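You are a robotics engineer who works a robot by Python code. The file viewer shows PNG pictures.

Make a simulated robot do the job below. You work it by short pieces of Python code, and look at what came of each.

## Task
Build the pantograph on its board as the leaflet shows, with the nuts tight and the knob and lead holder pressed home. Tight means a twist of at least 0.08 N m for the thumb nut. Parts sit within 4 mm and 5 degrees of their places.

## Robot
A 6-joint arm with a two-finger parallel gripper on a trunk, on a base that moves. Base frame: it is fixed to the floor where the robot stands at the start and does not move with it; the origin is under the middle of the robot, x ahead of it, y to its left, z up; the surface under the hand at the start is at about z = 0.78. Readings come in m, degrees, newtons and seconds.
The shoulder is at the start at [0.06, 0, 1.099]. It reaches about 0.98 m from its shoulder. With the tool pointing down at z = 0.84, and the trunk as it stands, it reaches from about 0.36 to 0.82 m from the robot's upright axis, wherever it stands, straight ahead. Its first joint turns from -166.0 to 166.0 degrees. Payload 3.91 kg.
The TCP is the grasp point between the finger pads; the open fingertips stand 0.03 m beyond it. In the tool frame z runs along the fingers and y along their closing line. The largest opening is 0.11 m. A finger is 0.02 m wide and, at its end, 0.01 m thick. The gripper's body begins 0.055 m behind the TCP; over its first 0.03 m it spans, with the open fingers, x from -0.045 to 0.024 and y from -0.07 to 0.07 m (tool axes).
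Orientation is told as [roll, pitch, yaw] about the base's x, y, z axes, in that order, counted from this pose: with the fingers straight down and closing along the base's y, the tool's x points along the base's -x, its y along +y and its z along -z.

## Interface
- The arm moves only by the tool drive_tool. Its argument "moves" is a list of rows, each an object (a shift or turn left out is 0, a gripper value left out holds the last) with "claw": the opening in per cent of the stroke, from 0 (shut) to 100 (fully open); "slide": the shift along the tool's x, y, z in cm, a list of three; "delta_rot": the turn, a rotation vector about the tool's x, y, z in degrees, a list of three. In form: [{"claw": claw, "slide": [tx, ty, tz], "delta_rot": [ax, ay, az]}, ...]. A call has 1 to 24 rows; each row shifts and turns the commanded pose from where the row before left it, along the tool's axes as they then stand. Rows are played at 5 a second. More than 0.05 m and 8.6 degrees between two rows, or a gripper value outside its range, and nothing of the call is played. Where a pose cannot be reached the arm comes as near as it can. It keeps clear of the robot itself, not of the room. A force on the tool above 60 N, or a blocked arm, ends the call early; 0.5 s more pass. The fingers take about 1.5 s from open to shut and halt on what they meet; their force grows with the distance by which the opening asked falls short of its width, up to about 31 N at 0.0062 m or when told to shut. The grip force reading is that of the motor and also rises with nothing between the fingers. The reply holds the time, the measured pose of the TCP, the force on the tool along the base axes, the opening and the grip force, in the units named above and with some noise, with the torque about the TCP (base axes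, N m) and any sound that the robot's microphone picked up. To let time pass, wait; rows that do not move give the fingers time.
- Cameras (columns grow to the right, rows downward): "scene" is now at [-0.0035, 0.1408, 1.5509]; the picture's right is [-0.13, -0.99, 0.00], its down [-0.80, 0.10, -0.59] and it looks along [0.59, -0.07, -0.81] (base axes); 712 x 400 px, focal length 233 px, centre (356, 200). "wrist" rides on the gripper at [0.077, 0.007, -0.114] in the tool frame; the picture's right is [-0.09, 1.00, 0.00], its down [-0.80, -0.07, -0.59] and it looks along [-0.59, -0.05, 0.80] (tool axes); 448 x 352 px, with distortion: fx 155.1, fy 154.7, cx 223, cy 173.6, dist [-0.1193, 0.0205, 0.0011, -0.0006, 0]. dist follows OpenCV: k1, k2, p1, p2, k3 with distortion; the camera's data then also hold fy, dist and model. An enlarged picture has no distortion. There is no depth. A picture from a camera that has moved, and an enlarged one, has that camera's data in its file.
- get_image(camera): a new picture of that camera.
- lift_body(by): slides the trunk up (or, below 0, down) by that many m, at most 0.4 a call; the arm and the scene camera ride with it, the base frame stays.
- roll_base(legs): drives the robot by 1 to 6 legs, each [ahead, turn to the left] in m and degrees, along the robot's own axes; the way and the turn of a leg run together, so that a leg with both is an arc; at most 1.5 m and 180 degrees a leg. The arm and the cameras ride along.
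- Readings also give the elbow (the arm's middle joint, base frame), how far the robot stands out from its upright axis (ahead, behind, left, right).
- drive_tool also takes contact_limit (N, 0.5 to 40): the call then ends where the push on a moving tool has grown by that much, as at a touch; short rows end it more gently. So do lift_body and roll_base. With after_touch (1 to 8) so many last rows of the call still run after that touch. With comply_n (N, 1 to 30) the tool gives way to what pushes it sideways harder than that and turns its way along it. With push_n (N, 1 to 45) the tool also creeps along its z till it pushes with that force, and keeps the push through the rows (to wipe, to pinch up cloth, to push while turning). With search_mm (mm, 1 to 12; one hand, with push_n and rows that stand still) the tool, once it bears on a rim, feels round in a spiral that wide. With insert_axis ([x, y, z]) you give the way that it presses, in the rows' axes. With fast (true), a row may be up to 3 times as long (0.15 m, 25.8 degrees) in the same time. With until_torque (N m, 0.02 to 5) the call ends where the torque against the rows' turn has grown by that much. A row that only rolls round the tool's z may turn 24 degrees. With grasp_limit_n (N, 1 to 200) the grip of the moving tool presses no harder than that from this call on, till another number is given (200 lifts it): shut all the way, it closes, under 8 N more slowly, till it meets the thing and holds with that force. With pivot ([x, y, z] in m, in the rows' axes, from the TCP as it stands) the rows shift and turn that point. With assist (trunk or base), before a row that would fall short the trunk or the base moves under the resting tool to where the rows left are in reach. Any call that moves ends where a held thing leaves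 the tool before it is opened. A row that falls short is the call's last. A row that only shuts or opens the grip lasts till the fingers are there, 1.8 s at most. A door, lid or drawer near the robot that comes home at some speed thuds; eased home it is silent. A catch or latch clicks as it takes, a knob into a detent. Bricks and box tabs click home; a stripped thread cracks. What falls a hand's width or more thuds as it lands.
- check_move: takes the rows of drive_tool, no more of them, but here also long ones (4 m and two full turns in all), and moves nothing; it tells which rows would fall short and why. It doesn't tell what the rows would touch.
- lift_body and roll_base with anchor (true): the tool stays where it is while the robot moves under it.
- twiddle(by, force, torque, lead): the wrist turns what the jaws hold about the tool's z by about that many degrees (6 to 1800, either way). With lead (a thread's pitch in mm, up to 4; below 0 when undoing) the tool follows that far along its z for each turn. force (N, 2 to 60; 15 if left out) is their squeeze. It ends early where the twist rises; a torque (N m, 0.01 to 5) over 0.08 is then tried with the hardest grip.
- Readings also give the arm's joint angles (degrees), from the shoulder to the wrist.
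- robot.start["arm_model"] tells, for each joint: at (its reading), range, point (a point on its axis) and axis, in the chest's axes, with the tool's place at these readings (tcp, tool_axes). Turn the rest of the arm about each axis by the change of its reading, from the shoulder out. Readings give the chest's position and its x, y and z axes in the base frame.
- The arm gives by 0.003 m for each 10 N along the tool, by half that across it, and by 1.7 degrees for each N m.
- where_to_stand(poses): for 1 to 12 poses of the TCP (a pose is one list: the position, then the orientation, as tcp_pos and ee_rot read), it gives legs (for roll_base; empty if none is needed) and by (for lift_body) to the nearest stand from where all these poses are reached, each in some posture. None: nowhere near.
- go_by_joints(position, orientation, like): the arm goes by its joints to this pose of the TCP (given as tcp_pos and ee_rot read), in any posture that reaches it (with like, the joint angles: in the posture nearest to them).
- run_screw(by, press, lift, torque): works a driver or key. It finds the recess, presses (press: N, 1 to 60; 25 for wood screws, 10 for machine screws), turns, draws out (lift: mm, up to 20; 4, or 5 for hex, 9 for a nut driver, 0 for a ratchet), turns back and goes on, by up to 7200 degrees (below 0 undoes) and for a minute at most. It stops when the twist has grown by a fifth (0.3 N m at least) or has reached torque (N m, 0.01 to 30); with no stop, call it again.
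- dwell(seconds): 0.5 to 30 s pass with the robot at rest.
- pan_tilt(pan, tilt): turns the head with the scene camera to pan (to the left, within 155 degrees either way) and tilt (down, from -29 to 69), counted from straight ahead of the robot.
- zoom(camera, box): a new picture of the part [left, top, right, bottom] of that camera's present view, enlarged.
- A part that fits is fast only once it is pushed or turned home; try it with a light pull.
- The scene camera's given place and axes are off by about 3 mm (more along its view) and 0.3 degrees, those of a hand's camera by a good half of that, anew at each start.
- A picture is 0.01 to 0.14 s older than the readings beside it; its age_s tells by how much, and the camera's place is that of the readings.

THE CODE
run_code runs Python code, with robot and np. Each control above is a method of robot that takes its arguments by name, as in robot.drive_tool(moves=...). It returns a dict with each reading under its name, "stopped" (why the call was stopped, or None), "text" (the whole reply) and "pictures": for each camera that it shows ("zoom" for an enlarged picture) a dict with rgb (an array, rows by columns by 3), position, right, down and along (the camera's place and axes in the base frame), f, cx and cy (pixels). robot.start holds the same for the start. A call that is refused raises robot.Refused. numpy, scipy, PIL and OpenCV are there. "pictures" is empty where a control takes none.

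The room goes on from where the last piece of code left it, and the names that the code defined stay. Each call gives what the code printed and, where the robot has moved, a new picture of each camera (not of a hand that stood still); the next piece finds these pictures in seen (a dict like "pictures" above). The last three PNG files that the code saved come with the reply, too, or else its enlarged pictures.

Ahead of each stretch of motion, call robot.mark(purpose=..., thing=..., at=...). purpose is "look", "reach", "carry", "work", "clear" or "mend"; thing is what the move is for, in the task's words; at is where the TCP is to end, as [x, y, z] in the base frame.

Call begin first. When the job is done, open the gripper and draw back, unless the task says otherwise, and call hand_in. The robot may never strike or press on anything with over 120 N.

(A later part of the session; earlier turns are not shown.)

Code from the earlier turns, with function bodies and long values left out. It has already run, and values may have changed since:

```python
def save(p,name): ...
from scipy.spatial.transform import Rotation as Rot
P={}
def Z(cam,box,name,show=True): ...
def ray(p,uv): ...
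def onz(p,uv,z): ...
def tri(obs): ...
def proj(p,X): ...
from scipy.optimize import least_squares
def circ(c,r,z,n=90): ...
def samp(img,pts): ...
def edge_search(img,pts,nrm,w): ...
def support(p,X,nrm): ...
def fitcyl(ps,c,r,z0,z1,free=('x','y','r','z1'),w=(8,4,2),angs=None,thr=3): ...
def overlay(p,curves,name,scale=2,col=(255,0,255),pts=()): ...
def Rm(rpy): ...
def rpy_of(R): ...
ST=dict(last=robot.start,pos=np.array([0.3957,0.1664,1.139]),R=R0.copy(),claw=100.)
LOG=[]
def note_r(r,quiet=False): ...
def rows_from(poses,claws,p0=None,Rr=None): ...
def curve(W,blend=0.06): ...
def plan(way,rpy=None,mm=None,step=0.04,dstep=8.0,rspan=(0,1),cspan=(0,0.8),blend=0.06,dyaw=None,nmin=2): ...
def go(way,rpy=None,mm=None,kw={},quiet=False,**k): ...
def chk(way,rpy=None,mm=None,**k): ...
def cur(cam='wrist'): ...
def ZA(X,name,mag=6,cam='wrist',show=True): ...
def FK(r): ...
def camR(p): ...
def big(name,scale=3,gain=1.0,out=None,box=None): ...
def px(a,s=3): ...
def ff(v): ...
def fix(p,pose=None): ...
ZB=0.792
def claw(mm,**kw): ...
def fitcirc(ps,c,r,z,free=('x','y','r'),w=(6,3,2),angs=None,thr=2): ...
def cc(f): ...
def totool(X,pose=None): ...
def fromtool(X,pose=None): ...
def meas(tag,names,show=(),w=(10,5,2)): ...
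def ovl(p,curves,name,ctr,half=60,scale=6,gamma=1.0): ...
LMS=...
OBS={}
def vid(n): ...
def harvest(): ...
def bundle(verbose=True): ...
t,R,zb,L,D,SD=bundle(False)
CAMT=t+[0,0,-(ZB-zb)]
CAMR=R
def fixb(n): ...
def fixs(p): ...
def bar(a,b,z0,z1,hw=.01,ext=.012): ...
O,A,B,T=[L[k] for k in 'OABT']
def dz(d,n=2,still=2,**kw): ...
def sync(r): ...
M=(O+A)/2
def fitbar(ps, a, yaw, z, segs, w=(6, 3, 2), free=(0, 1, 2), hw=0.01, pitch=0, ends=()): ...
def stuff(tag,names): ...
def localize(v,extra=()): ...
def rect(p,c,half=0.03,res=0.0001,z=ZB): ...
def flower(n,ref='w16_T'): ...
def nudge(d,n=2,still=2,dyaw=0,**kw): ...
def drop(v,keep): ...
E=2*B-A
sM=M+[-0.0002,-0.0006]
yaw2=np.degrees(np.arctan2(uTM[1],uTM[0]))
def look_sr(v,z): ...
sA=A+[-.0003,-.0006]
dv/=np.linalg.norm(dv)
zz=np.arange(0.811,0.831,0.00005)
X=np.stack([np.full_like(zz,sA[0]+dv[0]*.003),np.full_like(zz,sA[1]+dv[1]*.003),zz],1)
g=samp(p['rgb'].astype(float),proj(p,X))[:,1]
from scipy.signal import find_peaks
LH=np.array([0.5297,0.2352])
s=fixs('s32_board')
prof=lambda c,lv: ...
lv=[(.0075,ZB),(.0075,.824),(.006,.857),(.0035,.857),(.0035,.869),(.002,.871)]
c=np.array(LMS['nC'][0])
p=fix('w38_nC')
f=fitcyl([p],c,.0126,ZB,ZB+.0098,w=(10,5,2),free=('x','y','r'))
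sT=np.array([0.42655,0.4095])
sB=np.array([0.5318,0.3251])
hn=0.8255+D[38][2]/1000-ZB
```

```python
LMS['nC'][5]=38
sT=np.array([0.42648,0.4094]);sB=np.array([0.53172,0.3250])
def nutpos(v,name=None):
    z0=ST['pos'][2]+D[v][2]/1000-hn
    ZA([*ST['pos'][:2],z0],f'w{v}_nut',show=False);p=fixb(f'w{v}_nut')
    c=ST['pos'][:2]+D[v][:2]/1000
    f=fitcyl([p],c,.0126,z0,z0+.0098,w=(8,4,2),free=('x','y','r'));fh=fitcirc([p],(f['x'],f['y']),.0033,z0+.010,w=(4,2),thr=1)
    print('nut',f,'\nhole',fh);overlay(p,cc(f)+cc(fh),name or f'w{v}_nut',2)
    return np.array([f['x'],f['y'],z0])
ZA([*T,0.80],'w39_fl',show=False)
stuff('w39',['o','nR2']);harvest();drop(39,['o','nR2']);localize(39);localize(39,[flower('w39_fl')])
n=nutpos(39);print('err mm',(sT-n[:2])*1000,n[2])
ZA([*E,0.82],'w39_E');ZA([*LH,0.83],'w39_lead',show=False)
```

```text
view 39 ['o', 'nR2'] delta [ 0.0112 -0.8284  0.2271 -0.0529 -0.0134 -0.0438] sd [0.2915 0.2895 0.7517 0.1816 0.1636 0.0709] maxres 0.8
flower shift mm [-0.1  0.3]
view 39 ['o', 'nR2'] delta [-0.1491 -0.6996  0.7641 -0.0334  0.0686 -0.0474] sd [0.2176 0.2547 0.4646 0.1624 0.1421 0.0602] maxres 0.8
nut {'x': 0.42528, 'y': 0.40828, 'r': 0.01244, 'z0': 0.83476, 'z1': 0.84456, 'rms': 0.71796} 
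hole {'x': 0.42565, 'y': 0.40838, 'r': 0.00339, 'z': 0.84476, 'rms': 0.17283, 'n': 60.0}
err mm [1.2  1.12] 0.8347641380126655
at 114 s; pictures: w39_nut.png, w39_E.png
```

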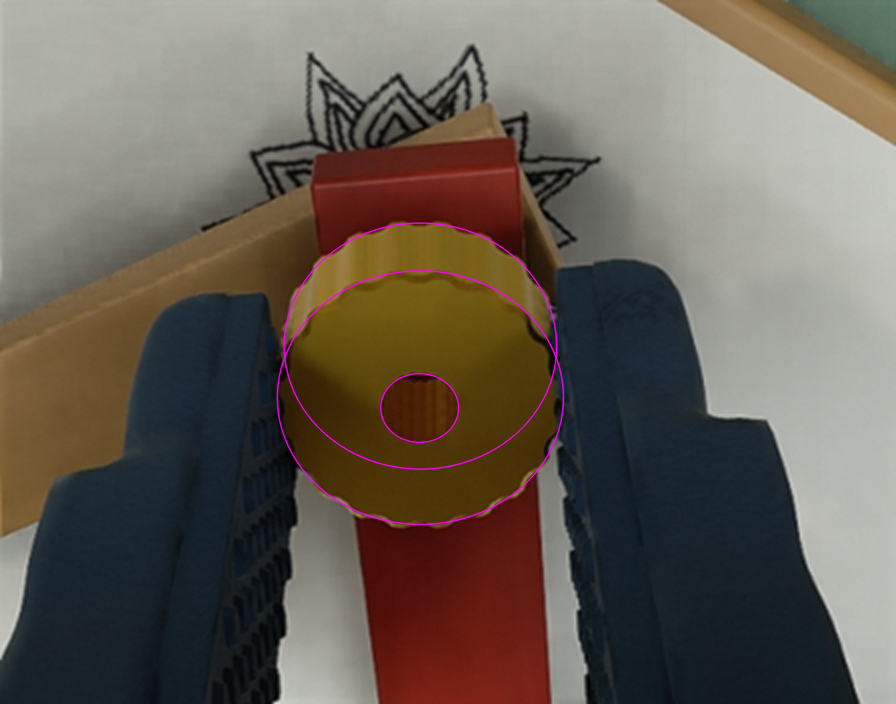

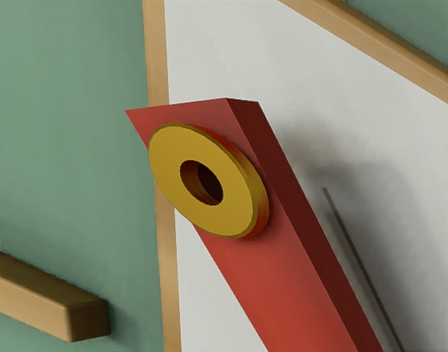

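```python
an=[list(range(35,146,1))+list(range(215,326,1))]
p38=fixb('w38_nC');print(fitcyl([p38],c,.0126,ZB,ZB+.0098,w=(6,4),free=('x','y','r'),angs=an),fitcirc([p38],c,.0033,ZB+.01,w=(4,2),thr=1))
p=fixb('w39_nut')
for dz_ in (0,-0.001,-0.002):
    z0=n[2]+dz_;f=fitcyl([p],n[:2],.0126,z0,z0+.0098,w=(8,4),free=('x','y','r'),angs=an);print(f,fitcirc([p],(f['x'],f['y']),.0033,z0+.01,w=(4,2),thr=1))
for r_ in LOG[-3:]: x,R_=FK(r_);print(x,rpy_of(R_),r_['tcp_pos'],r_['ee_rot'])
```

```text
{'x': 0.53304, 'y': 0.38621, 'r': 0.01256, 'z0': 0.792, 'z1': 0.8018, 'rms': 0.97635} {'x': 0.53327, 'y': 0.38634, 'r': 0.00338, 'z': 0.802, 'rms': 0.23597, 'n': 60.0}
{'x': 0.42534, 'y': 0.40832, 'r': 0.01248, 'z0': 0.83476, 'z1': 0.84456, 'rms': 1.0225} {'x': 0.42565, 'y': 0.40838, 'r': 0.00339, 'z': 0.84476, 'rms': 0.18299, 'n': 60.0}
{'x': 0.42583, 'y': 0.40855, 'r': 0.01259, 'z0': 0.83376, 'z1': 0.84356, 'rms': 1.09493} {'x': 0.42615, 'y': 0.40862, 'r': 0.00342, 'z': 0.84376, 'rms': 0.16854, 'n': 60.0}
{'x': 0.4263, 'y': 0.40879, 'r': 0.01269, 'z0': 0.83276, 'z1': 0.84256, 'rms': 1.03581} {'x': 0.42664, 'y': 0.40886, 'r': 0.00344, 'z': 0.84276, 'rms': 0.16854, 'n': 60.0}
[0.5343 0.3863 0.8247] [ 0.0206  0.3132 31.2301] [0.5329, 0.3852, 0.8252] [-0.1, 0.3, 31.2]
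[0.5342 0.3858 0.8262] [-0.3133 -0.0428 31.1976] [0.5329, 0.3873, 0.826] [-0.3, -0.2, 31.1]
[0.4272 0.4086 0.868 ] [-0.0057  0.2103 31.226 ] [0.426, 0.4091, 0.8688] [0.0, 0.2, 31.3]
at 114 s; pictures: none, as the robot has not moved
```

```python
hn=0.0338
c=ST['pos'][:2]+[0.0005,0.0007]
r=go([[*c,0.8655],[*c,0.855]],blend=0.0005,step=0.0015,kw=dict(contact_limit=4))
ZA([*T,0.80],'w40_fl',show=False)
stuff('w40',['o','nR2']);harvest();drop(40,['o','nR2']);localize(40);localize(40,[flower('w40_fl')])
n=nutpos(40);print('err mm',(sT-n[:2])*1000,n[2])
```

```text
{'time_s': 116.8, 'tcp_pos': [0.4272, 0.4112, 0.8578], 'ee_rot': [-0.1, 0.2, 31.3], 'contact_force': [0.0, 1.1, 2.0], 'ft_torque': [-0.04, -0.03, -0.03], 'width': 0.0236, 'grasp_force': 31.3, 'stopped': "stopped in row 11: the force on the tool changed by as much as was asked; the commanded pose now lies on the row's line, as far along as the tool got"}
    joint angles: [-48.2, 46.0, 0.0, 100.1, 0.0, 34.1, 17.0] | joints allow a turn about the tool's z of: [150.0, -190.0] | stopped in row 11: the force on the tool changed by as much as was asked; the commanded pose now lies on the row's line, as far along as the tool got
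    rows 11 cmd [0.427  0.4102 0.8578] [ 0.   0.  31.2] err mm [0.15 1.   0.  ]
view 40 ['o', 'nR2'] delta [ 0.6368 -0.0324 -0.2355  0.0499  0.0612 -0.051 ] sd [0.2994 0.272  0.7541 0.1814 0.1662 0.0703] maxres 0.6
flower shift mm [-0.2  0. ]
view 40 ['o', 'nR2'] delta [ 0.5113  0.0181 -0.1998  0.0042  0.0857 -0.0261] sd [0.2116 0.2246 0.427  0.1615 0.1396 0.0594] maxres 0.7
nut {'x': 0.42687, 'y': 0.40984, 'r': 0.01249, 'z0': 0.8238, 'z1': 0.8336, 'rms': 0.76579} 
hole {'x': 0.42713, 'y': 0.40994, 'r': 0.00337, 'z': 0.8338, 'rms': 0.24215, 'n': 60.0}
err mm [-0.39 -0.44] 0.8238001688385646
at 117 s; pictures: scene, wrist, w40_nut.png
```

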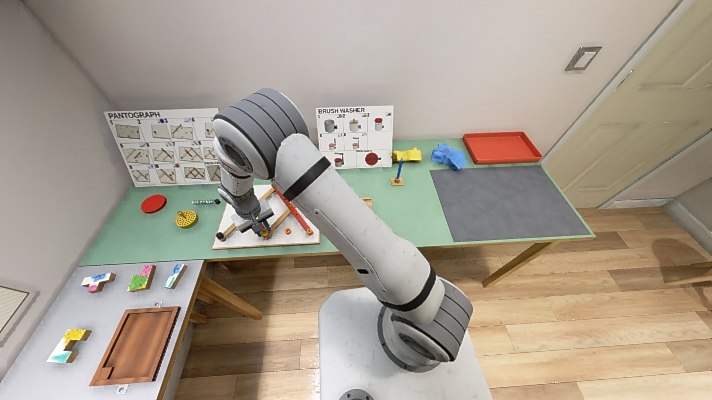

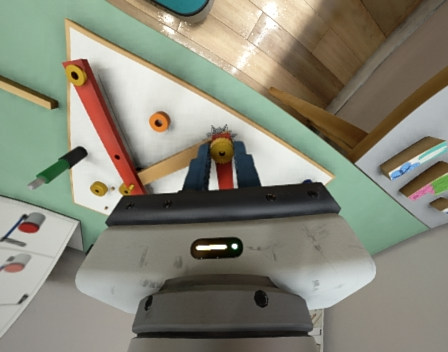

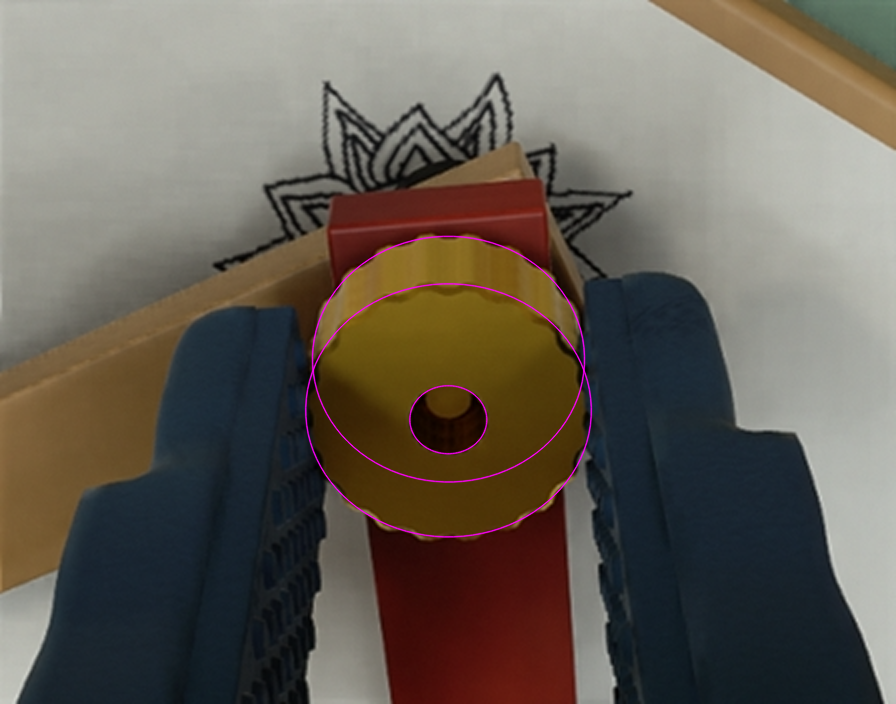

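```python
robot.mark(purpose='work',thing='thumb nut',at=[*sT,0.853])
r=robot.twiddle(by=720,force=15,torque=0.16,lead=1.0);note_r(r)
print(r['text'])
def resync(r):
    ST['pos']=np.array([*ST['pos'][:2],r['tcp_pos'][2]]);ST['R']=Rm([0,0,r['ee_rot'][2]]);ST['claw']=r['width']*1000/1.1
resync(r)
ZA([*sT,0.825],'w41_nut')
```

```text
{'time_s': 147.0, 'tcp_pos': [0.4281, 0.4113, 0.8566], 'ee_rot': [-0.4, 0.2, 31.4], 'contact_force': [0.2, 0.2, -0.2], 'ft_torque': [0.0, 0.01, -0.01], 'width': 0.0379, 'grasp_force': 0.1, 'stopped': None}
    mean force: [-0.4, 0.39, 0.59] | joint angles: [-48.4, 46.3, 0.0, 99.8, -0.9, 34.1, 17.7] | fingers rolled: 720.0 | strokes: 6
time_s: 147.0
tcp_pos: [0.4281, 0.4113, 0.8566]
ee_rot: [-0.4, 0.2, 31.4]
contact_force: [0.2, 0.2, -0.2]
mean force: [-0.4, 0.39, 0.59]
ft_torque: [0.0, 0.01, -0.01]
width: 0.0379
grasp_force: 0.1
joint angles: [-48.4, 46.3, 0.0, 99.8, -0.9, 34.1, 17.7]
elbow: [0.2677, 0.2352, 1.3492]
trunk travel left (down, up): [-0.524, 0.086]
robot x, y, heading: [0.0028, 0.001, -0.1]
stands out: [0.486, 0.26, 0.474, 0.263]
chest position: [0.0007, -0.0003, 1.0979]
chest axes: [[1.0, 0.0, -0.0001], [0.0, 1.0, -0.0001], [0.0001, 0.0001, 1.0]]
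head pan, tilt: [-7.2, 53.7]
fingers rolled: 720.0
strokes: 6
at 147 s; pictures: scene, wrist, w41_nut.png
```

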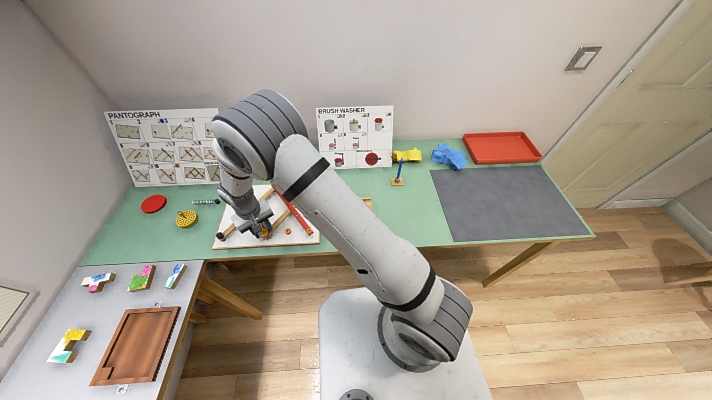

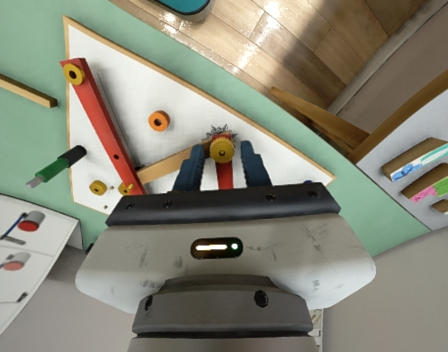

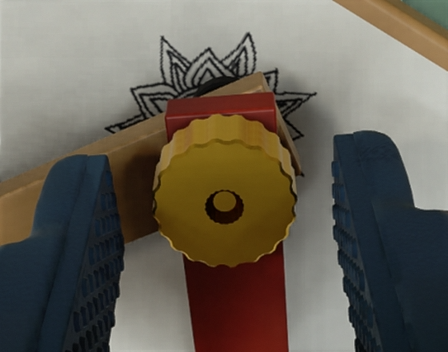

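```python
r=robot.twiddle(by=1800,force=15,torque=0.16,lead=1.0);note_r(r)
resync(r)
ZA([*sT,0.825],'w42_nut')
```

```text
{'time_s': 170.8, 'tcp_pos': [0.4285, 0.4121, 0.8557], 'ee_rot': [-0.3, 0.7, 89.2], 'contact_force': [-0.7, -0.7, -1.0], 'ft_torque': [0.01, -0.04, 0.02], 'width': 0.0376, 'grasp_force': 0.1, 'stopped': 'the twist at the wrist rose to the torque asked for'}
    mean force: [0.01, -0.11, 0.32] | joint angles: [-48.5, 46.4, 0.0, 99.7, -1.0, 34.1, -39.9] | fingers rolled: 355.0 | strokes: 5 | stopped: the twist at the wrist rose to the torque asked for
at 171 s; pictures: scene, wrist, w42_nut.png
```

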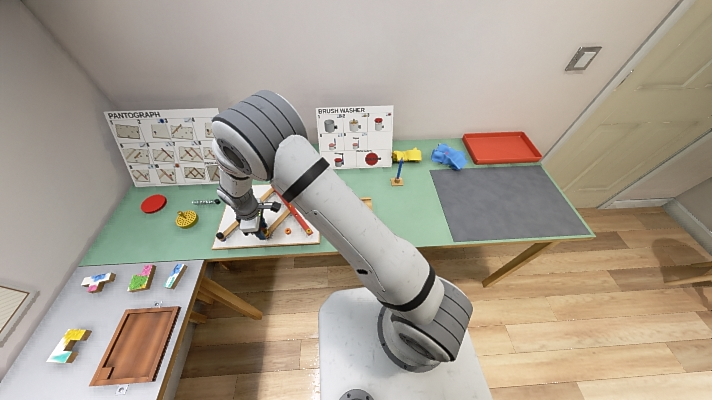

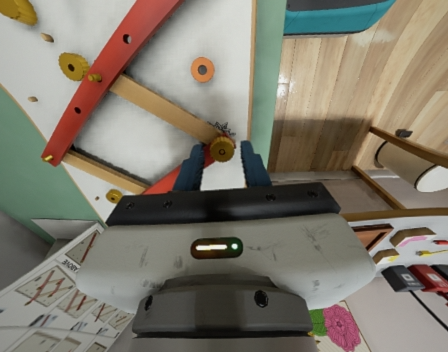

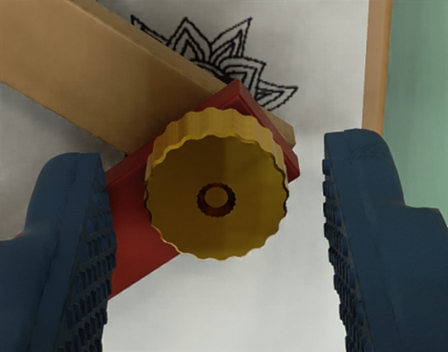

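```python
sv=(ST['pos'].copy(),ST['R'].copy())
ST['pos']=np.array(r['tcp_pos']);ST['R']=Rm(r['ee_rot'])
ZA([*T,0.80],'w42_fl',show=False);ZA([*sT,0.825],'w42_nut',show=False)
stuff('w42',['o','nR1','p4','p6','p1']);harvest();drop(42,['o','p4','p6','p1','p5']);localize(42);localize(42,[flower('w42_fl')])
ZA([*sB,0.825],'w42_sB',show=False);ZA([*A,0.825],'w42_sA',show=False)
print(fitcirc([fixb('w42_sB')],sB,.002,.83,w=(4,2),thr=1),fitcirc([fixb('w42_sA')],sA,.002,.83,w=(4,2),thr=1))
p=fixb('w42_nut')
for z in (0.829,0.830,0.831):
    print(z,fitcirc([p],onz(p,(216,200.5),z),.0034,z,w=(2,1.5),thr=1),fitcyl([p],sT,.0126,z-.010,z-.0002,w=(10,5,2),free=('x','y','r')))
f=fitcirc([p],onz(p,(216.5,198),.83),.002,.83,w=(2,1.5),thr=1);print('stud',f)
c=(f['x'],f['y'])
ovl(p,[circ(c,.002,.83)]+bar(c,sB,.804,.811)[1:]+bar(c,sM,.811,.818)[1:],'a',[*c,.822],110,4,1.5)
ovl(fixb('w42_sA'),[circ(sA,.002,.83),circ(sA,.003,.819)],'b',[*sA,.822],80,5,1.3)
ZA([*sT,0.82],'s42_T',cam='scene',mag=16)
```

```text
view 42 ['o', 'p4', 'p6', 'p1'] delta [-1.3139  0.6311 -0.1398  0.0264  0.1944 -0.0222] sd [0.1881 0.1908 0.6449 0.0874 0.1601 0.0459] maxres 1.3
flower shift mm [ 0.2 -0.3]
view 42 ['o', 'p4', 'p6', 'p1'] delta [-1.3084  0.5915 -0.6531  0.0234  0.0828 -0.0132] sd [0.1333 0.185  0.3798 0.0897 0.1    0.0416] maxres 1.3
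{'x': 0.5322, 'y': 0.32537, 'r': 0.00214, 'z': 0.83, 'rms': 0.53409, 'n': 60.0} {'x': 0.64779, 'y': 0.39568, 'r': 0.0022, 'z': 0.83, 'rms': 0.52931, 'n': 60.0}
0.829 {'x': 0.42729, 'y': 0.412, 'r': 0.00341, 'z': 0.829, 'rms': 0.21632, 'n': 60.0} {'x': 0.42717, 'y': 0.41161, 'r': 0.0127, 'z0': 0.819, 'z1': 0.8288, 'rms': 0.5729}
0.83 {'x': 0.42723, 'y': 0.41147, 'r': 0.00338, 'z': 0.83, 'rms': 0.19814, 'n': 60.0} {'x': 0.42716, 'y': 0.41114, 'r': 0.01257, 'z0': 0.82, 'z1': 0.8298, 'rms': 0.80655}
0.831 {'x': 0.42717, 'y': 0.41095, 'r': 0.00336, 'z': 0.831, 'rms': 0.19287, 'n': 60.0} {'x': 0.42709, 'y': 0.41064, 'r': 0.01249, 'z0': 0.821, 'z1': 0.8308, 'rms': 0.80543}
stud {'x': 0.42715, 'y': 0.41091, 'r': 0.00203, 'z': 0.83, 'rms': 0.07857, 'n': 60.0}
at 171 s; pictures: a.png, b.png, s42_T.png
```

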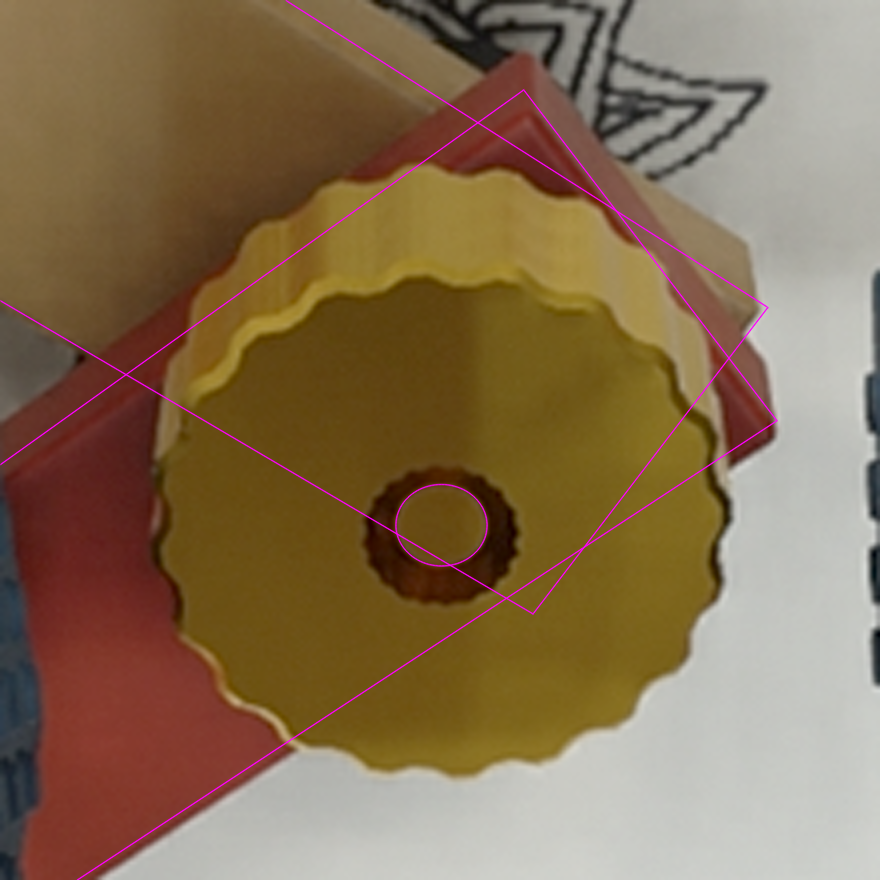

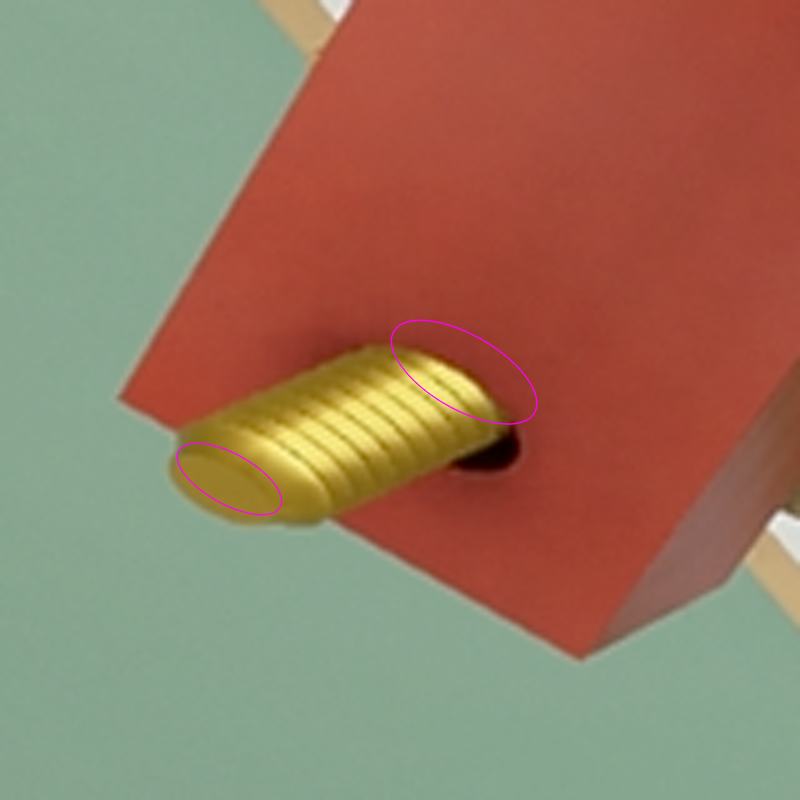

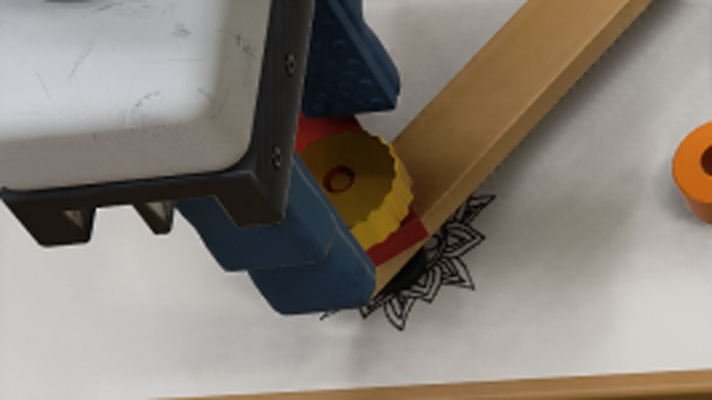

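```python
ST['pos']=np.array(r['tcp_pos'])+D[42][:3]/1000*0.7;ST['R']=Rm([0,0,r['ee_rot'][2]])
c=np.array(LMS['nL'][0])
robot.mark(purpose='reach',thing='thumb nut',at=[*c,0.8255])
r=go([[*ST['pos'][:2],0.885],[*c,0.885],[*c,0.858]],[0,0,124],blend=0.025,step=0.03,rspan=(0.15,0.9))
stuff('w43',['nL','p0','p1','p4','o']);harvest();drop(43,['nL','p0','p1','p4','o']);localize(43)
ZA([*sM,0.825],'w43_sM');ZA([*sA,0.825],'w43_sA')
print(fitcirc([fixb('w43_sM')],sM,.002,.83,w=(6,3,2),thr=1),fitcirc([fixb('w43_sA')],sA,.002,.83,w=(6,3,2),thr=1))
```

```text
{'time_s': 173.6, 'tcp_pos': [0.6152, 0.4901, 0.8582], 'ee_rot': [0.1, 0.8, 123.9], 'contact_force': [-0.4, -0.2, 0.2], 'ft_torque': [0.0, 0.05, 0.01], 'width': 0.0376, 'grasp_force': 0.1, 'stopped': None}
    joint angles: [-41.7, 71.8, 0.0, 43.5, -0.9, 64.9, -81.9] | joints allow a turn about the tool's z of: [250.0, -90.0]
    rows 11 cmd [0.6166 0.4905 0.858 ] [  0.   0. 124.] err mm [-1.3971 -0.4185  0.2   ]
view 43 ['nL', 'p1', 'p0', 'o'] delta [-0.1781 -0.0844  0.096  -0.2332  0.2611 -0.0136] sd [0.2461 0.2674 0.2944 0.1915 0.2081 0.0512] maxres 1.3
{'x': 0.54226, 'y': 0.48018, 'r': 0.00204, 'z': 0.83, 'rms': 0.03269, 'n': 60.0} {'x': 0.64786, 'y': 0.39576, 'r': 0.00201, 'z': 0.83, 'rms': 0.01343, 'n': 60.0}
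at 174 s; pictures: scene, wrist, w43_sM.png, w43_sA.png
```

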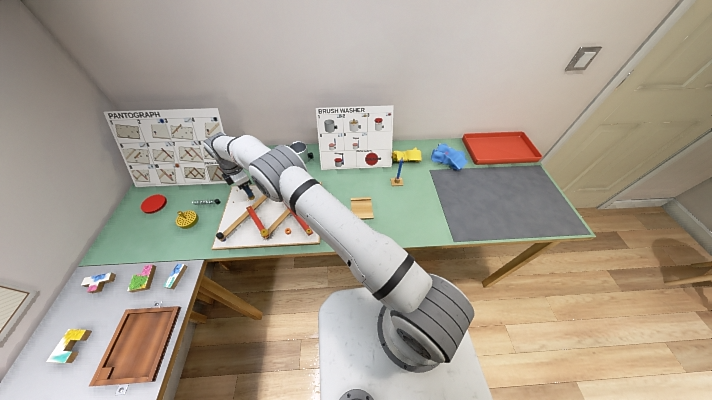

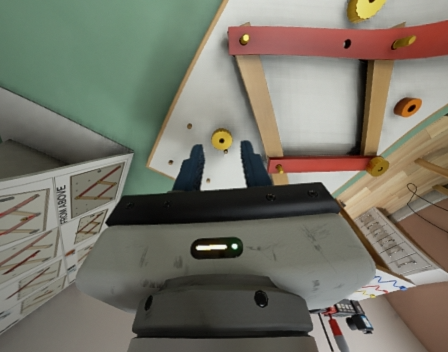

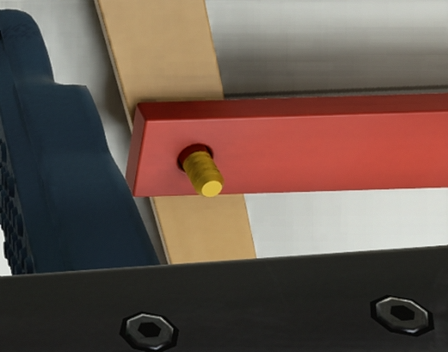

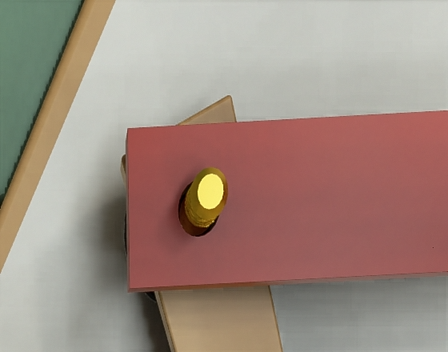

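```python
def localize(v,extra=()):
    ob=[(k,)+OBS[(vv,k)][:2] for vv,k in OBS if vv==v]
    n0=ob[0][1] if ob else extra[0][1]
    xc,Rc=P[n0]['cmd'];rd=P[n0]['read'];r0=Rot.from_matrix(Rm(rd['ee_rot'])@Rc.T).as_rotvec(degrees=True);t0=(np.array(rd['tcp_pos'])-xc)*500
    pts=[(np.r_[LMS[k][0],ZB+(LMS[k][2]+LMS[k][3])/2],n,uv) for k,n,uv in ob]+list(extra)
    def f(d):
        Rt=Rot.from_rotvec(d[3:],degrees=True).as_matrix()@Rc;out=[]
        for X,n,uv in pts:
            p=P[n];X=CAMR.T@(Rt.T@(X-xc-d[:3]/1000)-CAMT);dd=np.r_[(uv-np.array([p['cx'],p['cy']]))/p['f'],1];dd/=np.linalg.norm(dd)
            out+=list(np.cross(dd,X)/(0.00008+0.0003*np.linalg.norm(X)))
        return np.r_[out,(d[:3]-t0)/0.8,(d[3:]-r0)/0.12]
    s=least_squares(f,np.zeros(6),loss='soft_l1',f_scale=1.5);D[v]=s.x
    print('view',v,[o[0] for o in ob],'delta',s.x.round(2),'sd',np.sqrt(np.diag(np.linalg.inv(s.jac.T@s.jac))).round(2),'maxres %.1f'%np.abs(s.fun).max())
    return s.x
def where(v,names):
    stuff(f'w{v}',names);harvest();drop(v,names);return localize(v)
def stud(v,c,tag,show=False):
    ZA([*c,0.827],f'w{v}_{tag}',show=show);f=fitcirc([fixb(f'w{v}_{tag}')],c,.002,.83,w=(5,3,2),thr=1);print(tag,f);return np.array([f['x'],f['y']])
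localize(43);sM=stud(43,sM,'sM');sA=stud(43,sA,'sA');stud(43,sB,'sB')
ST['R']=Rm([0.1,0.7,124]);ST['pos']=ST['pos']+D[43][:3]/1000*0.7
r=go([[*c,0.842],[*c,0.8255]],[0,0,124],step=0.01,rspan=(0,0.6))
where(44,['nL','p1','o'])
f=fitcyl([fix('w44_nL')],c,.0126,ZB-D[44][2]/1000,ZB+.0098-D[44][2]/1000,w=(10,5,2),free=('x','y','r'));e=totool([f['x'],f['y'],f['z0']]);print('nut in tool',e*1000)
assert np.linalg.norm(e[:2])<0.0015
claw(0);LMS['nL'][5]=44;hn=e[2]+0.0004
robot.mark(purpose='carry',thing='thumb nut',at=[*sM,0.824+hn])
r=go([[*c,0.878],[*sM,0.878],[*sM,0.83+hn+0.004]],blend=0.02,step=0.018)
where(45,['p1','p4','p5','p6','o','nR2'])
n=nutpos(45);print('err mm',(sM-n[:2])*1000,n[2]);stud(45,sA,'sA')
```

```text
view 43 ['nL', 'p1', 'p0', 'o'] delta [-0.8   0.31  0.38 -0.74 -0.3  -0.05] sd [0.16 0.21 0.26 0.1  0.11 0.05] maxres 1.3
sM {'x': 0.54217, 'y': 0.4802, 'r': 0.00203, 'z': 0.83, 'rms': 0.01447, 'n': 60.0}
sA {'x': 0.6474, 'y': 0.3956, 'r': 0.00204, 'z': 0.83, 'rms': 0.02042, 'n': 60.0}
sB {'x': 0.53184, 'y': 0.32546, 'r': 0.00201, 'z': 0.83, 'rms': 0.05787, 'n': 60.0}
{'time_s': 174.8, 'tcp_pos': [0.6175, 0.4901, 0.8257], 'ee_rot': [0.1, -0.2, 123.9], 'contact_force': [0.4, 0.7, -0.7], 'ft_torque': [-0.02, 0.0, 0.01], 'width': 0.0376, 'grasp_force': 0.0, 'stopped': None}
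    joint angles: [-41.4, 74.8, 0.0, 42.5, 0.1, 62.6, -82.6] | joints allow a turn about the tool's z of: [250.0, -90.0]
    rows 5 cmd [0.6166 0.4905 0.8255] [  0.   0. 124.] err mm [ 0.9029 -0.4185  0.2   ]
view 44 ['nL', 'p1'] delta [ 0.34  0.28 -0.77  0.12  0.19 -0.06] sd [0.14 0.29 0.57 0.12 0.12 0.12] maxres 1.1
nut in tool [ 0.0256  0.4601 32.73  ]
{'time_s': 175.6, 'tcp_pos': [0.6153, 0.4898, 0.8253], 'ee_rot': [0.1, -0.2, 123.9], 'contact_force': [0.0, 0.1, 0.8], 'ft_torque': [0.02, 0.03, -0.04], 'width': 0.0223, 'grasp_force': 30.7, 'stopped': None}
    mean force: [-0.04, -0.14, 0.01] | joint angles: [-41.4, 74.7, 0.0, 42.7, 0.1, 62.5, -82.5] | joints allow a turn about the tool's z of: [250.0, -90.0]
{'time_s': 177.9, 'tcp_pos': [0.542, 0.4799, 0.866], 'ee_rot': [0.1, -0.2, 123.9], 'contact_force': [-0.5, -0.5, 0.0], 'ft_torque': [0.04, 0.01, -0.01], 'width': 0.0223, 'grasp_force': 30.5, 'stopped': None}
    joint angles: [-44.9, 59.6, 0.0, 68.1, 0.1, 52.3, -79.1] | joints allow a turn about the tool's z of: [250.0, -90.0]
    rows 9 cmd [0.5422 0.4802 0.8671] [  0.   0. 124.] err mm [-0.17 -0.3  -1.13]
view 45 ['p1', 'o'] delta [-0.09 -0.21 -0.61  0.11  0.2  -0.09] sd [0.28 0.24 0.23 0.11 0.11 0.04] maxres 0.1
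nut {'x': 0.54201, 'y': 0.47992, 'r': 0.01248, 'z0': 0.83339, 'z1': 0.84319, 'rms': 0.82702} 
hole {'x': 0.54184, 'y': 0.4802, 'r': 0.00337, 'z': 0.84339, 'rms': 0.24446, 'n': 60.0}
err mm [0.16 0.28] 0.8333911237644533
sA {'x': 0.64761, 'y': 0.39566, 'r': 0.00209, 'z': 0.83, 'rms': 0.27709, 'n': 49.0}
at 178 s; pictures: scene, wrist, w45_nut.png
```

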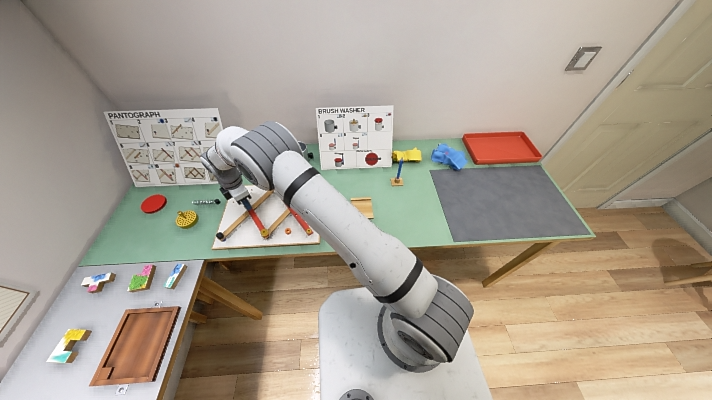

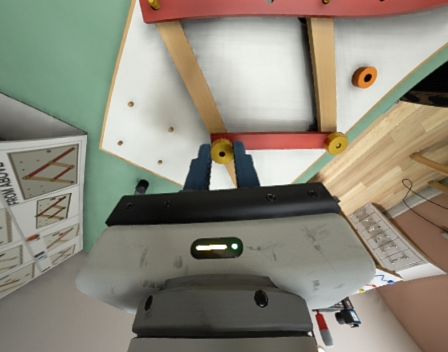

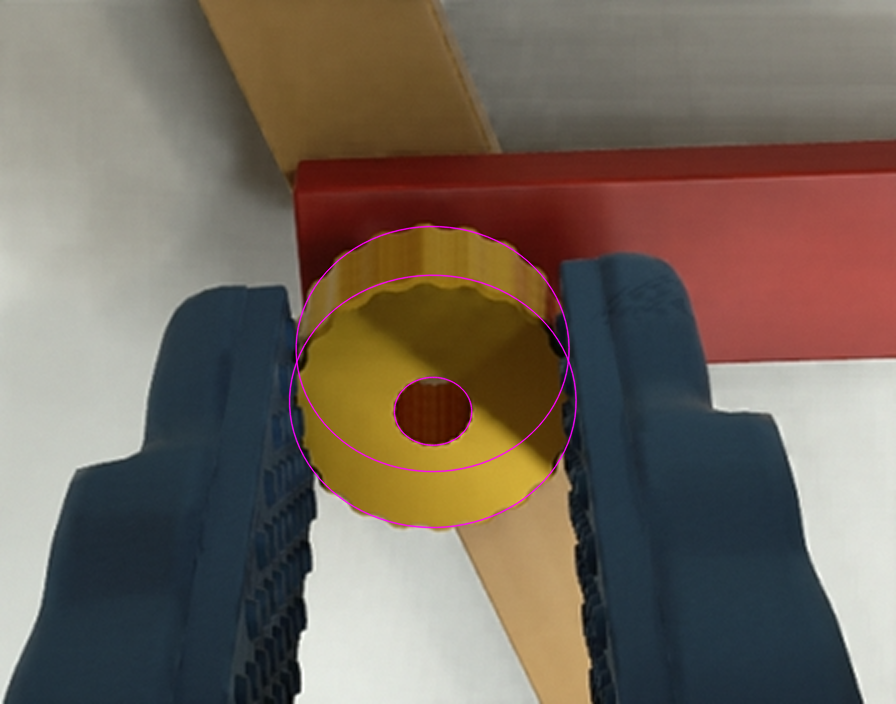

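```python
c=ST['pos'][:2]+[0.0002,0.0002]
r=go([[*c,0.8655],[*c,0.8545]],blend=0.0005,step=0.002,kw=dict(contact_limit=4))
where(46,['p0','p1','p2','o'])
n=nutpos(46);print('err mm',(sM-n[:2])*1000,n[2])
```

```text
{'time_s': 179.6, 'tcp_pos': [0.5425, 0.4807, 0.8583], 'ee_rot': [0.0, -0.2, 123.9], 'contact_force': [0.8, 0.1, 3.6], 'ft_torque': [0.04, 0.0, 0.02], 'width': 0.0223, 'grasp_force': 31.2, 'stopped': None}
    joint angles: [-44.8, 60.6, 0.0, 67.7, 0.1, 51.6, -79.1] | joints allow a turn about the tool's z of: [250.0, -90.0]
    rows 8 cmd [0.5424 0.4804 0.8545] [  0.   0. 124.] err mm [0.13 0.3  3.8 ]
view 46 ['p1', 'o'] delta [ 0.24 -0.05  2.27  0.15  0.11 -0.09] sd [0.27 0.23 0.23 0.11 0.11 0.04] maxres 0.5
nut {'x': 0.54263, 'y': 0.48038, 'r': 0.01247, 'z0': 0.82364, 'z1': 0.83344, 'rms': 0.78788} 
hole {'x': 0.54244, 'y': 0.48062, 'r': 0.00334, 'z': 0.83364, 'rms': 0.21718, 'n': 60.0}
err mm [-0.46 -0.18] 0.8236351990126546
at 180 s; pictures: scene, wrist, w46_nut.png
```

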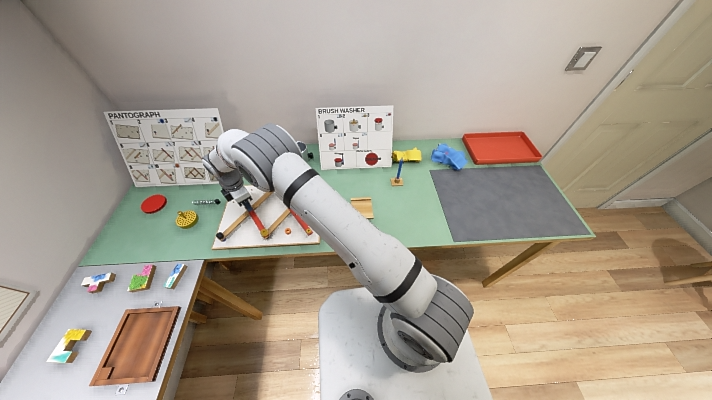

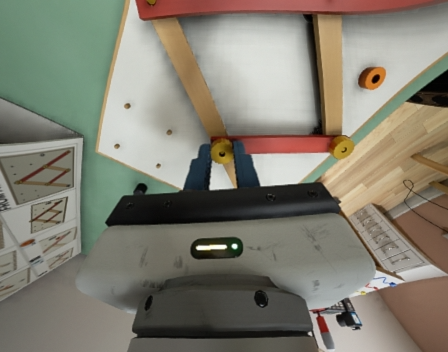

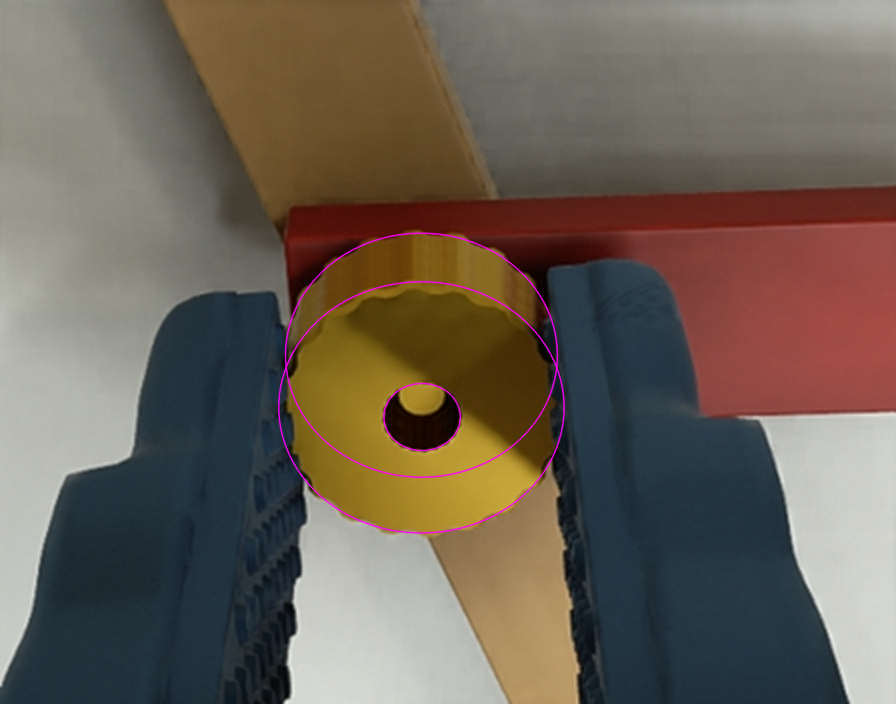

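```python
robot.mark(purpose='work',thing='thumb nut',at=[*sM,0.854])
nudge([0,0,0.0018],1,0)
r=robot.twiddle(by=1440,force=15,torque=0.16,lead=1.0);note_r(r)
def after_tw(v,r,names,c):
    ST['pos']=np.array(r['tcp_pos']);ST['R']=Rm(r['ee_rot']);ST['claw']=r['width']*1000/1.1
    where(v,names);p=fixb(ZAn(v,[*c,0.825],'nut'))
    fh=fitcirc([p],c,.0034,.831,w=(5,2,1.5),thr=1);fn=fitcyl([p],c,.0126,.821,.8308,w=(10,5,2),free=('x','y','r'));print(fh,fn)
    ovl(p,[],f'w{v}_nut',[*c,.824],110,3,1.4)
    ST['pos']=ST['pos']+D[v][:3]/1000*0.7
def ZAn(v,X,tag,**k): ZA(X,f'w{v}_{tag}',show=False,**k);return f'w{v}_{tag}'
after_tw(47,r,['p0','p1','p2','p4','p5','p6','nR2'],sM)
```

```text
{'time_s': 180.3, 'tcp_pos': [0.5424, 0.4808, 0.8585], 'ee_rot': [0.1, -0.2, 123.9], 'contact_force': [-0.3, -1.1, -0.6], 'ft_torque': [0.05, 0.02, 0.0], 'width': 0.0223, 'grasp_force': 30.9, 'stopped': None}
    joint angles: [-44.9, 60.6, 0.0, 67.7, 0.1, 51.7, -79.1] | joints allow a turn about the tool's z of: [250.0, -90.0]
{'time_s': 229.2, 'tcp_pos': [0.5433, 0.481, 0.8547], 'ee_rot': [-0.3, -0.2, 13.7], 'contact_force': [-0.1, 0.2, 0.5], 'ft_torque': [0.03, -0.02, 0.02], 'width': 0.0358, 'grasp_force': 0.0, 'stopped': 'the twist at the wrist rose to the torque asked for'}
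    mean force: [-0.05, 0.25, 0.45] | joint angles: [-44.9, 61.0, 0.0, 67.4, -0.3, 51.6, 31.5] | fingers rolled: 1068.0 | strokes: 9 | stopped: the twist at the wrist rose to the torque asked for
view 47 ['p4', 'p5', 'nR2', 'p6'] delta [-0.14 -0.35 -0.68  0.09 -0.   -0.04] sd [0.45 0.42 0.54 0.12 0.11 0.1 ] maxres 2.4
{'x': 0.54192, 'y': 0.48033, 'r': 0.00335, 'z': 0.831, 'rms': 0.2163, 'n': 60.0} {'x': 0.54164, 'y': 0.48027, 'r': 0.01245, 'z0': 0.821, 'z1': 0.8308, 'rms': 0.73032}
at 229 s; pictures: scene, wrist, w47_nut.png
```

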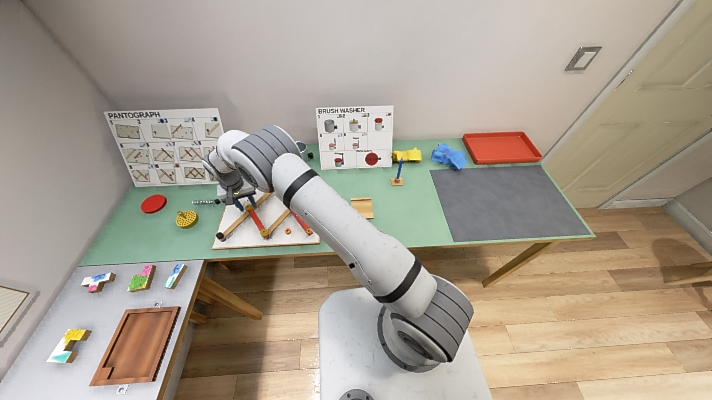

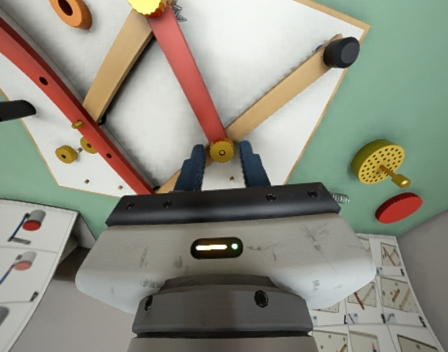

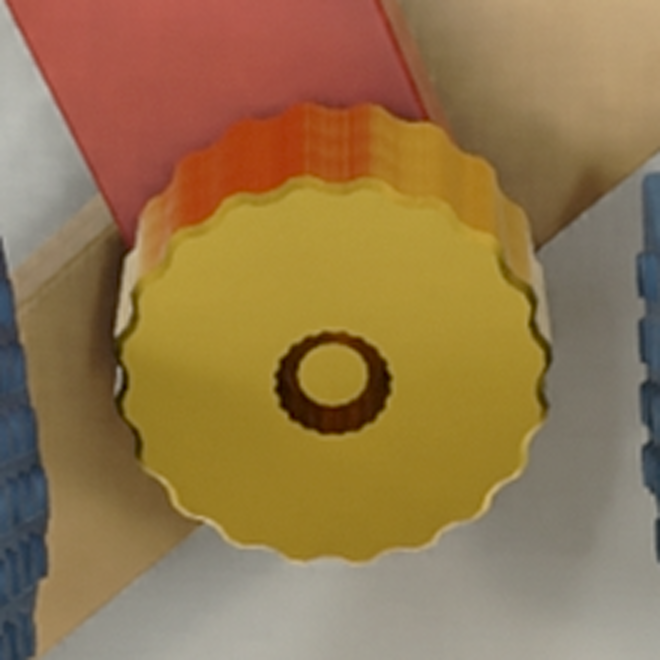

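```python
c=np.array(LMS['nR2'][0])
robot.mark(purpose='reach',thing='thumb nut',at=[*c,0.8255])
r=go([[*ST['pos'][:2],0.888],[*c,0.888],[*c,0.858]],[0,0,-36],mm=38,blend=0.025,step=0.03,rspan=(0.15,0.85))
where(48,['nR2','nR1','p4','p5','p6','o'])
sA=stud(48,sA,'sA',True);sB=stud(48,sB,'sB')
ZA([*LH,0.85],'w48_lead',mag=3)
```

```text
{'time_s': 232.2, 'tcp_pos': [0.5904, 0.2631, 0.858], 'ee_rot': [0.2, 0.1, -36.1], 'contact_force': [0.4, 0.1, -0.3], 'ft_torque': [0.01, -0.03, -0.02], 'width': 0.0392, 'grasp_force': 0.0, 'stopped': None}
    joint angles: [-26.3, 49.8, 0.0, 91.5, 0.4, 38.7, 62.1] | joints allow a turn about the tool's z of: [110.0, -230.0]
    rows 12 cmd [0.5919 0.2633 0.858 ] [  0.   0. -36.] err mm [-1.5421 -0.2307  0.    ]
view 48 ['nR2', 'nR1', 'p6', 'p4'] delta [-1.8  -1.53  0.16  0.21 -0.03 -0.08] sd [0.18 0.16 0.37 0.11 0.12 0.08] maxres 1.8
sA {'x': 0.64782, 'y': 0.39606, 'r': 0.00199, 'z': 0.83, 'rms': 0.01998, 'n': 60.0}
sB {'x': 0.53233, 'y': 0.32576, 'r': 0.00204, 'z': 0.83, 'rms': 0.08867, 'n': 60.0}
at 232 s; pictures: scene, wrist, w48_sA.png, w48_lead.png
```

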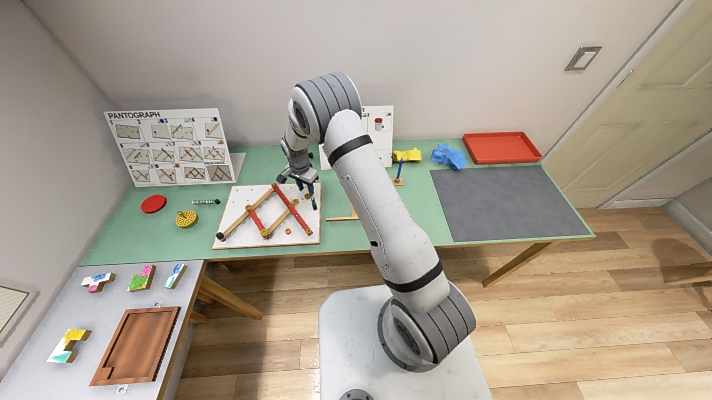

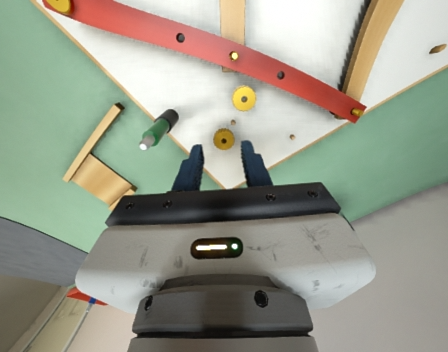

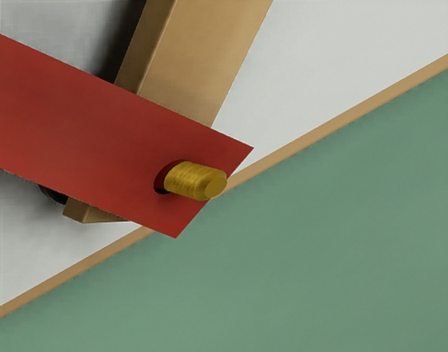

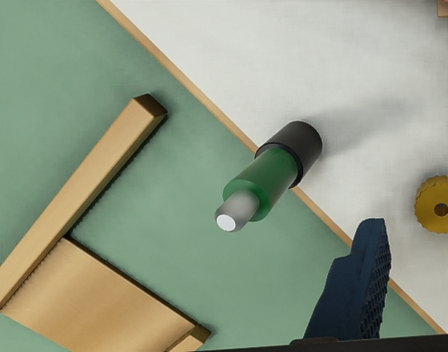

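```python
ZA([*LH,0.868],'w48_leadtop',show=False);ZA([*LH,0.81],'w48_leadbase',show=False)
pt=fixb('w48_leadtop');s=fixs('s32_board')
u0,v0=np.round(proj(s,[*LH,0.83])).astype(int)-55
X,e=tri([(fixb('w48_lead'),(226,222.5)),(s,px((368,112),8)+[u0,v0])]);print(X,e)
print(fitcirc([pt],X,.0025,X[2],w=(4,2)))
print(fitcyl([fixb('w48_leadbase')],LH,.0083,ZB,.823,w=(8,4,2),free=('x','y','r'),angs=[list(range(225,400,4))]))
assert X[2]<0.876
ST['pos']=ST['pos']+D[48][:3]/1000*0.8
r=go([[*c,0.845],[*c,0.826]],[0,0,-36],step=0.01)
where(49,['nR2','nR1','p4','p6'])
f=fitcyl([fix('w49_nR2')],c,.0126,ZB-D[49][2]/1000,ZB+.0098-D[49][2]/1000,w=(10,5,2),free=('x','y','r'));e=totool([f['x'],f['y'],f['z0']]);print('nut in tool',e*1000)
assert np.linalg.norm(e[:2])<0.0015
claw(0);LMS['nR2'][5]=49;hn=e[2]+0.0004
robot.mark(purpose='carry',thing='thumb nut',at=[*sA,0.824+hn])
r=go([[*c,0.882],[*sA,0.882],[*sA,0.83+hn+0.004]],[0,0,48],blend=0.02,step=0.02,rspan=(0.15,0.95))
where(50,['nR1','p4','p5','p6','p1'])
n=nutpos(50);print('err mm',(sA-n[:2])*1000,n[2])
```

```text
[0.5306 0.235  0.8718] [0.09, 0.09]
{'x': 0.53054, 'y': 0.23503, 'r': 0.00251, 'z': 0.87177, 'rms': 0.02145, 'n': 60.0}
{'x': 0.53043, 'y': 0.23482, 'r': 0.009, 'z0': 0.792, 'z1': 0.823, 'rms': 0.08475}
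{'time_s': 233.7, 'tcp_pos': [0.592, 0.2643, 0.8263], 'ee_rot': [0.2, 0.1, -36.1], 'contact_force': [-0.1, 0.7, -0.1], 'ft_torque': [-0.01, -0.03, 0.01], 'width': 0.0392, 'grasp_force': 0.1, 'stopped': None}
    joint angles: [-26.4, 53.3, 0.0, 90.3, 0.4, 36.2, 62.1] | joints allow a turn about the tool's z of: [110.0, -230.0]
    rows 5 cmd [0.5919 0.2633 0.826 ] [  0.   0. -36.] err mm [0.0579 0.9693 0.3   ]
view 49 ['nR2', 'p4'] delta [-0.24  0.41  0.24  0.23 -0.04 -0.11] sd [0.21 0.15 0.34 0.11 0.12 0.09] maxres 0.3
nut in tool [-0.5088 -0.2615 34.24  ]
{'time_s': 234.4, 'tcp_pos': [0.5923, 0.2644, 0.8258], 'ee_rot': [0.2, 0.1, -36.1], 'contact_force': [-0.1, -0.4, 0.3], 'ft_torque': [-0.02, -0.01, -0.01], 'width': 0.0235, 'grasp_force': 31.4, 'stopped': None}
    mean force: [-0.19, 0.23, -0.15] | joint angles: [-26.4, 53.4, 0.0, 90.3, 0.4, 36.2, 62.1] | joints allow a turn about the tool's z of: [110.0, -230.0]
{'time_s': 237.7, 'tcp_pos': [0.6481, 0.3986, 0.8687], 'ee_rot': [0.4, -0.3, 47.7], 'contact_force': [-0.4, -0.1, -0.1], 'ft_torque': [-0.01, -0.06, 0.01], 'width': 0.0235, 'grasp_force': 30.9, 'stopped': None}
    joint angles: [-33.9, 64.1, 0.0, 58.0, 0.5, 57.7, -14.1] | joints allow a turn about the tool's z of: [180.0, -150.0]
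    rows 15 cmd [0.6478 0.3961 0.8686] [ 0.  0. 48.] err mm [0.28 2.54 0.06]
view 50 ['nR1', 'p4', 'p1'] delta [ 0.56  1.3   0.31  0.59  0.08 -0.13] sd [0.19 0.21 0.24 0.12 0.12 0.06] maxres 1.4
nut {'x': 0.6489, 'y': 0.39817, 'r': 0.01254, 'z0': 0.83431, 'z1': 0.84411, 'rms': 0.81154} 
hole {'x': 0.64911, 'y': 0.39837, 'r': 0.00342, 'z': 0.84431, 'rms': 0.24389, 'n': 60.0}
err mm [-1.08 -2.11] 0.8343129302796635
at 238 s; pictures: scene, wrist, w50_nut.png
```

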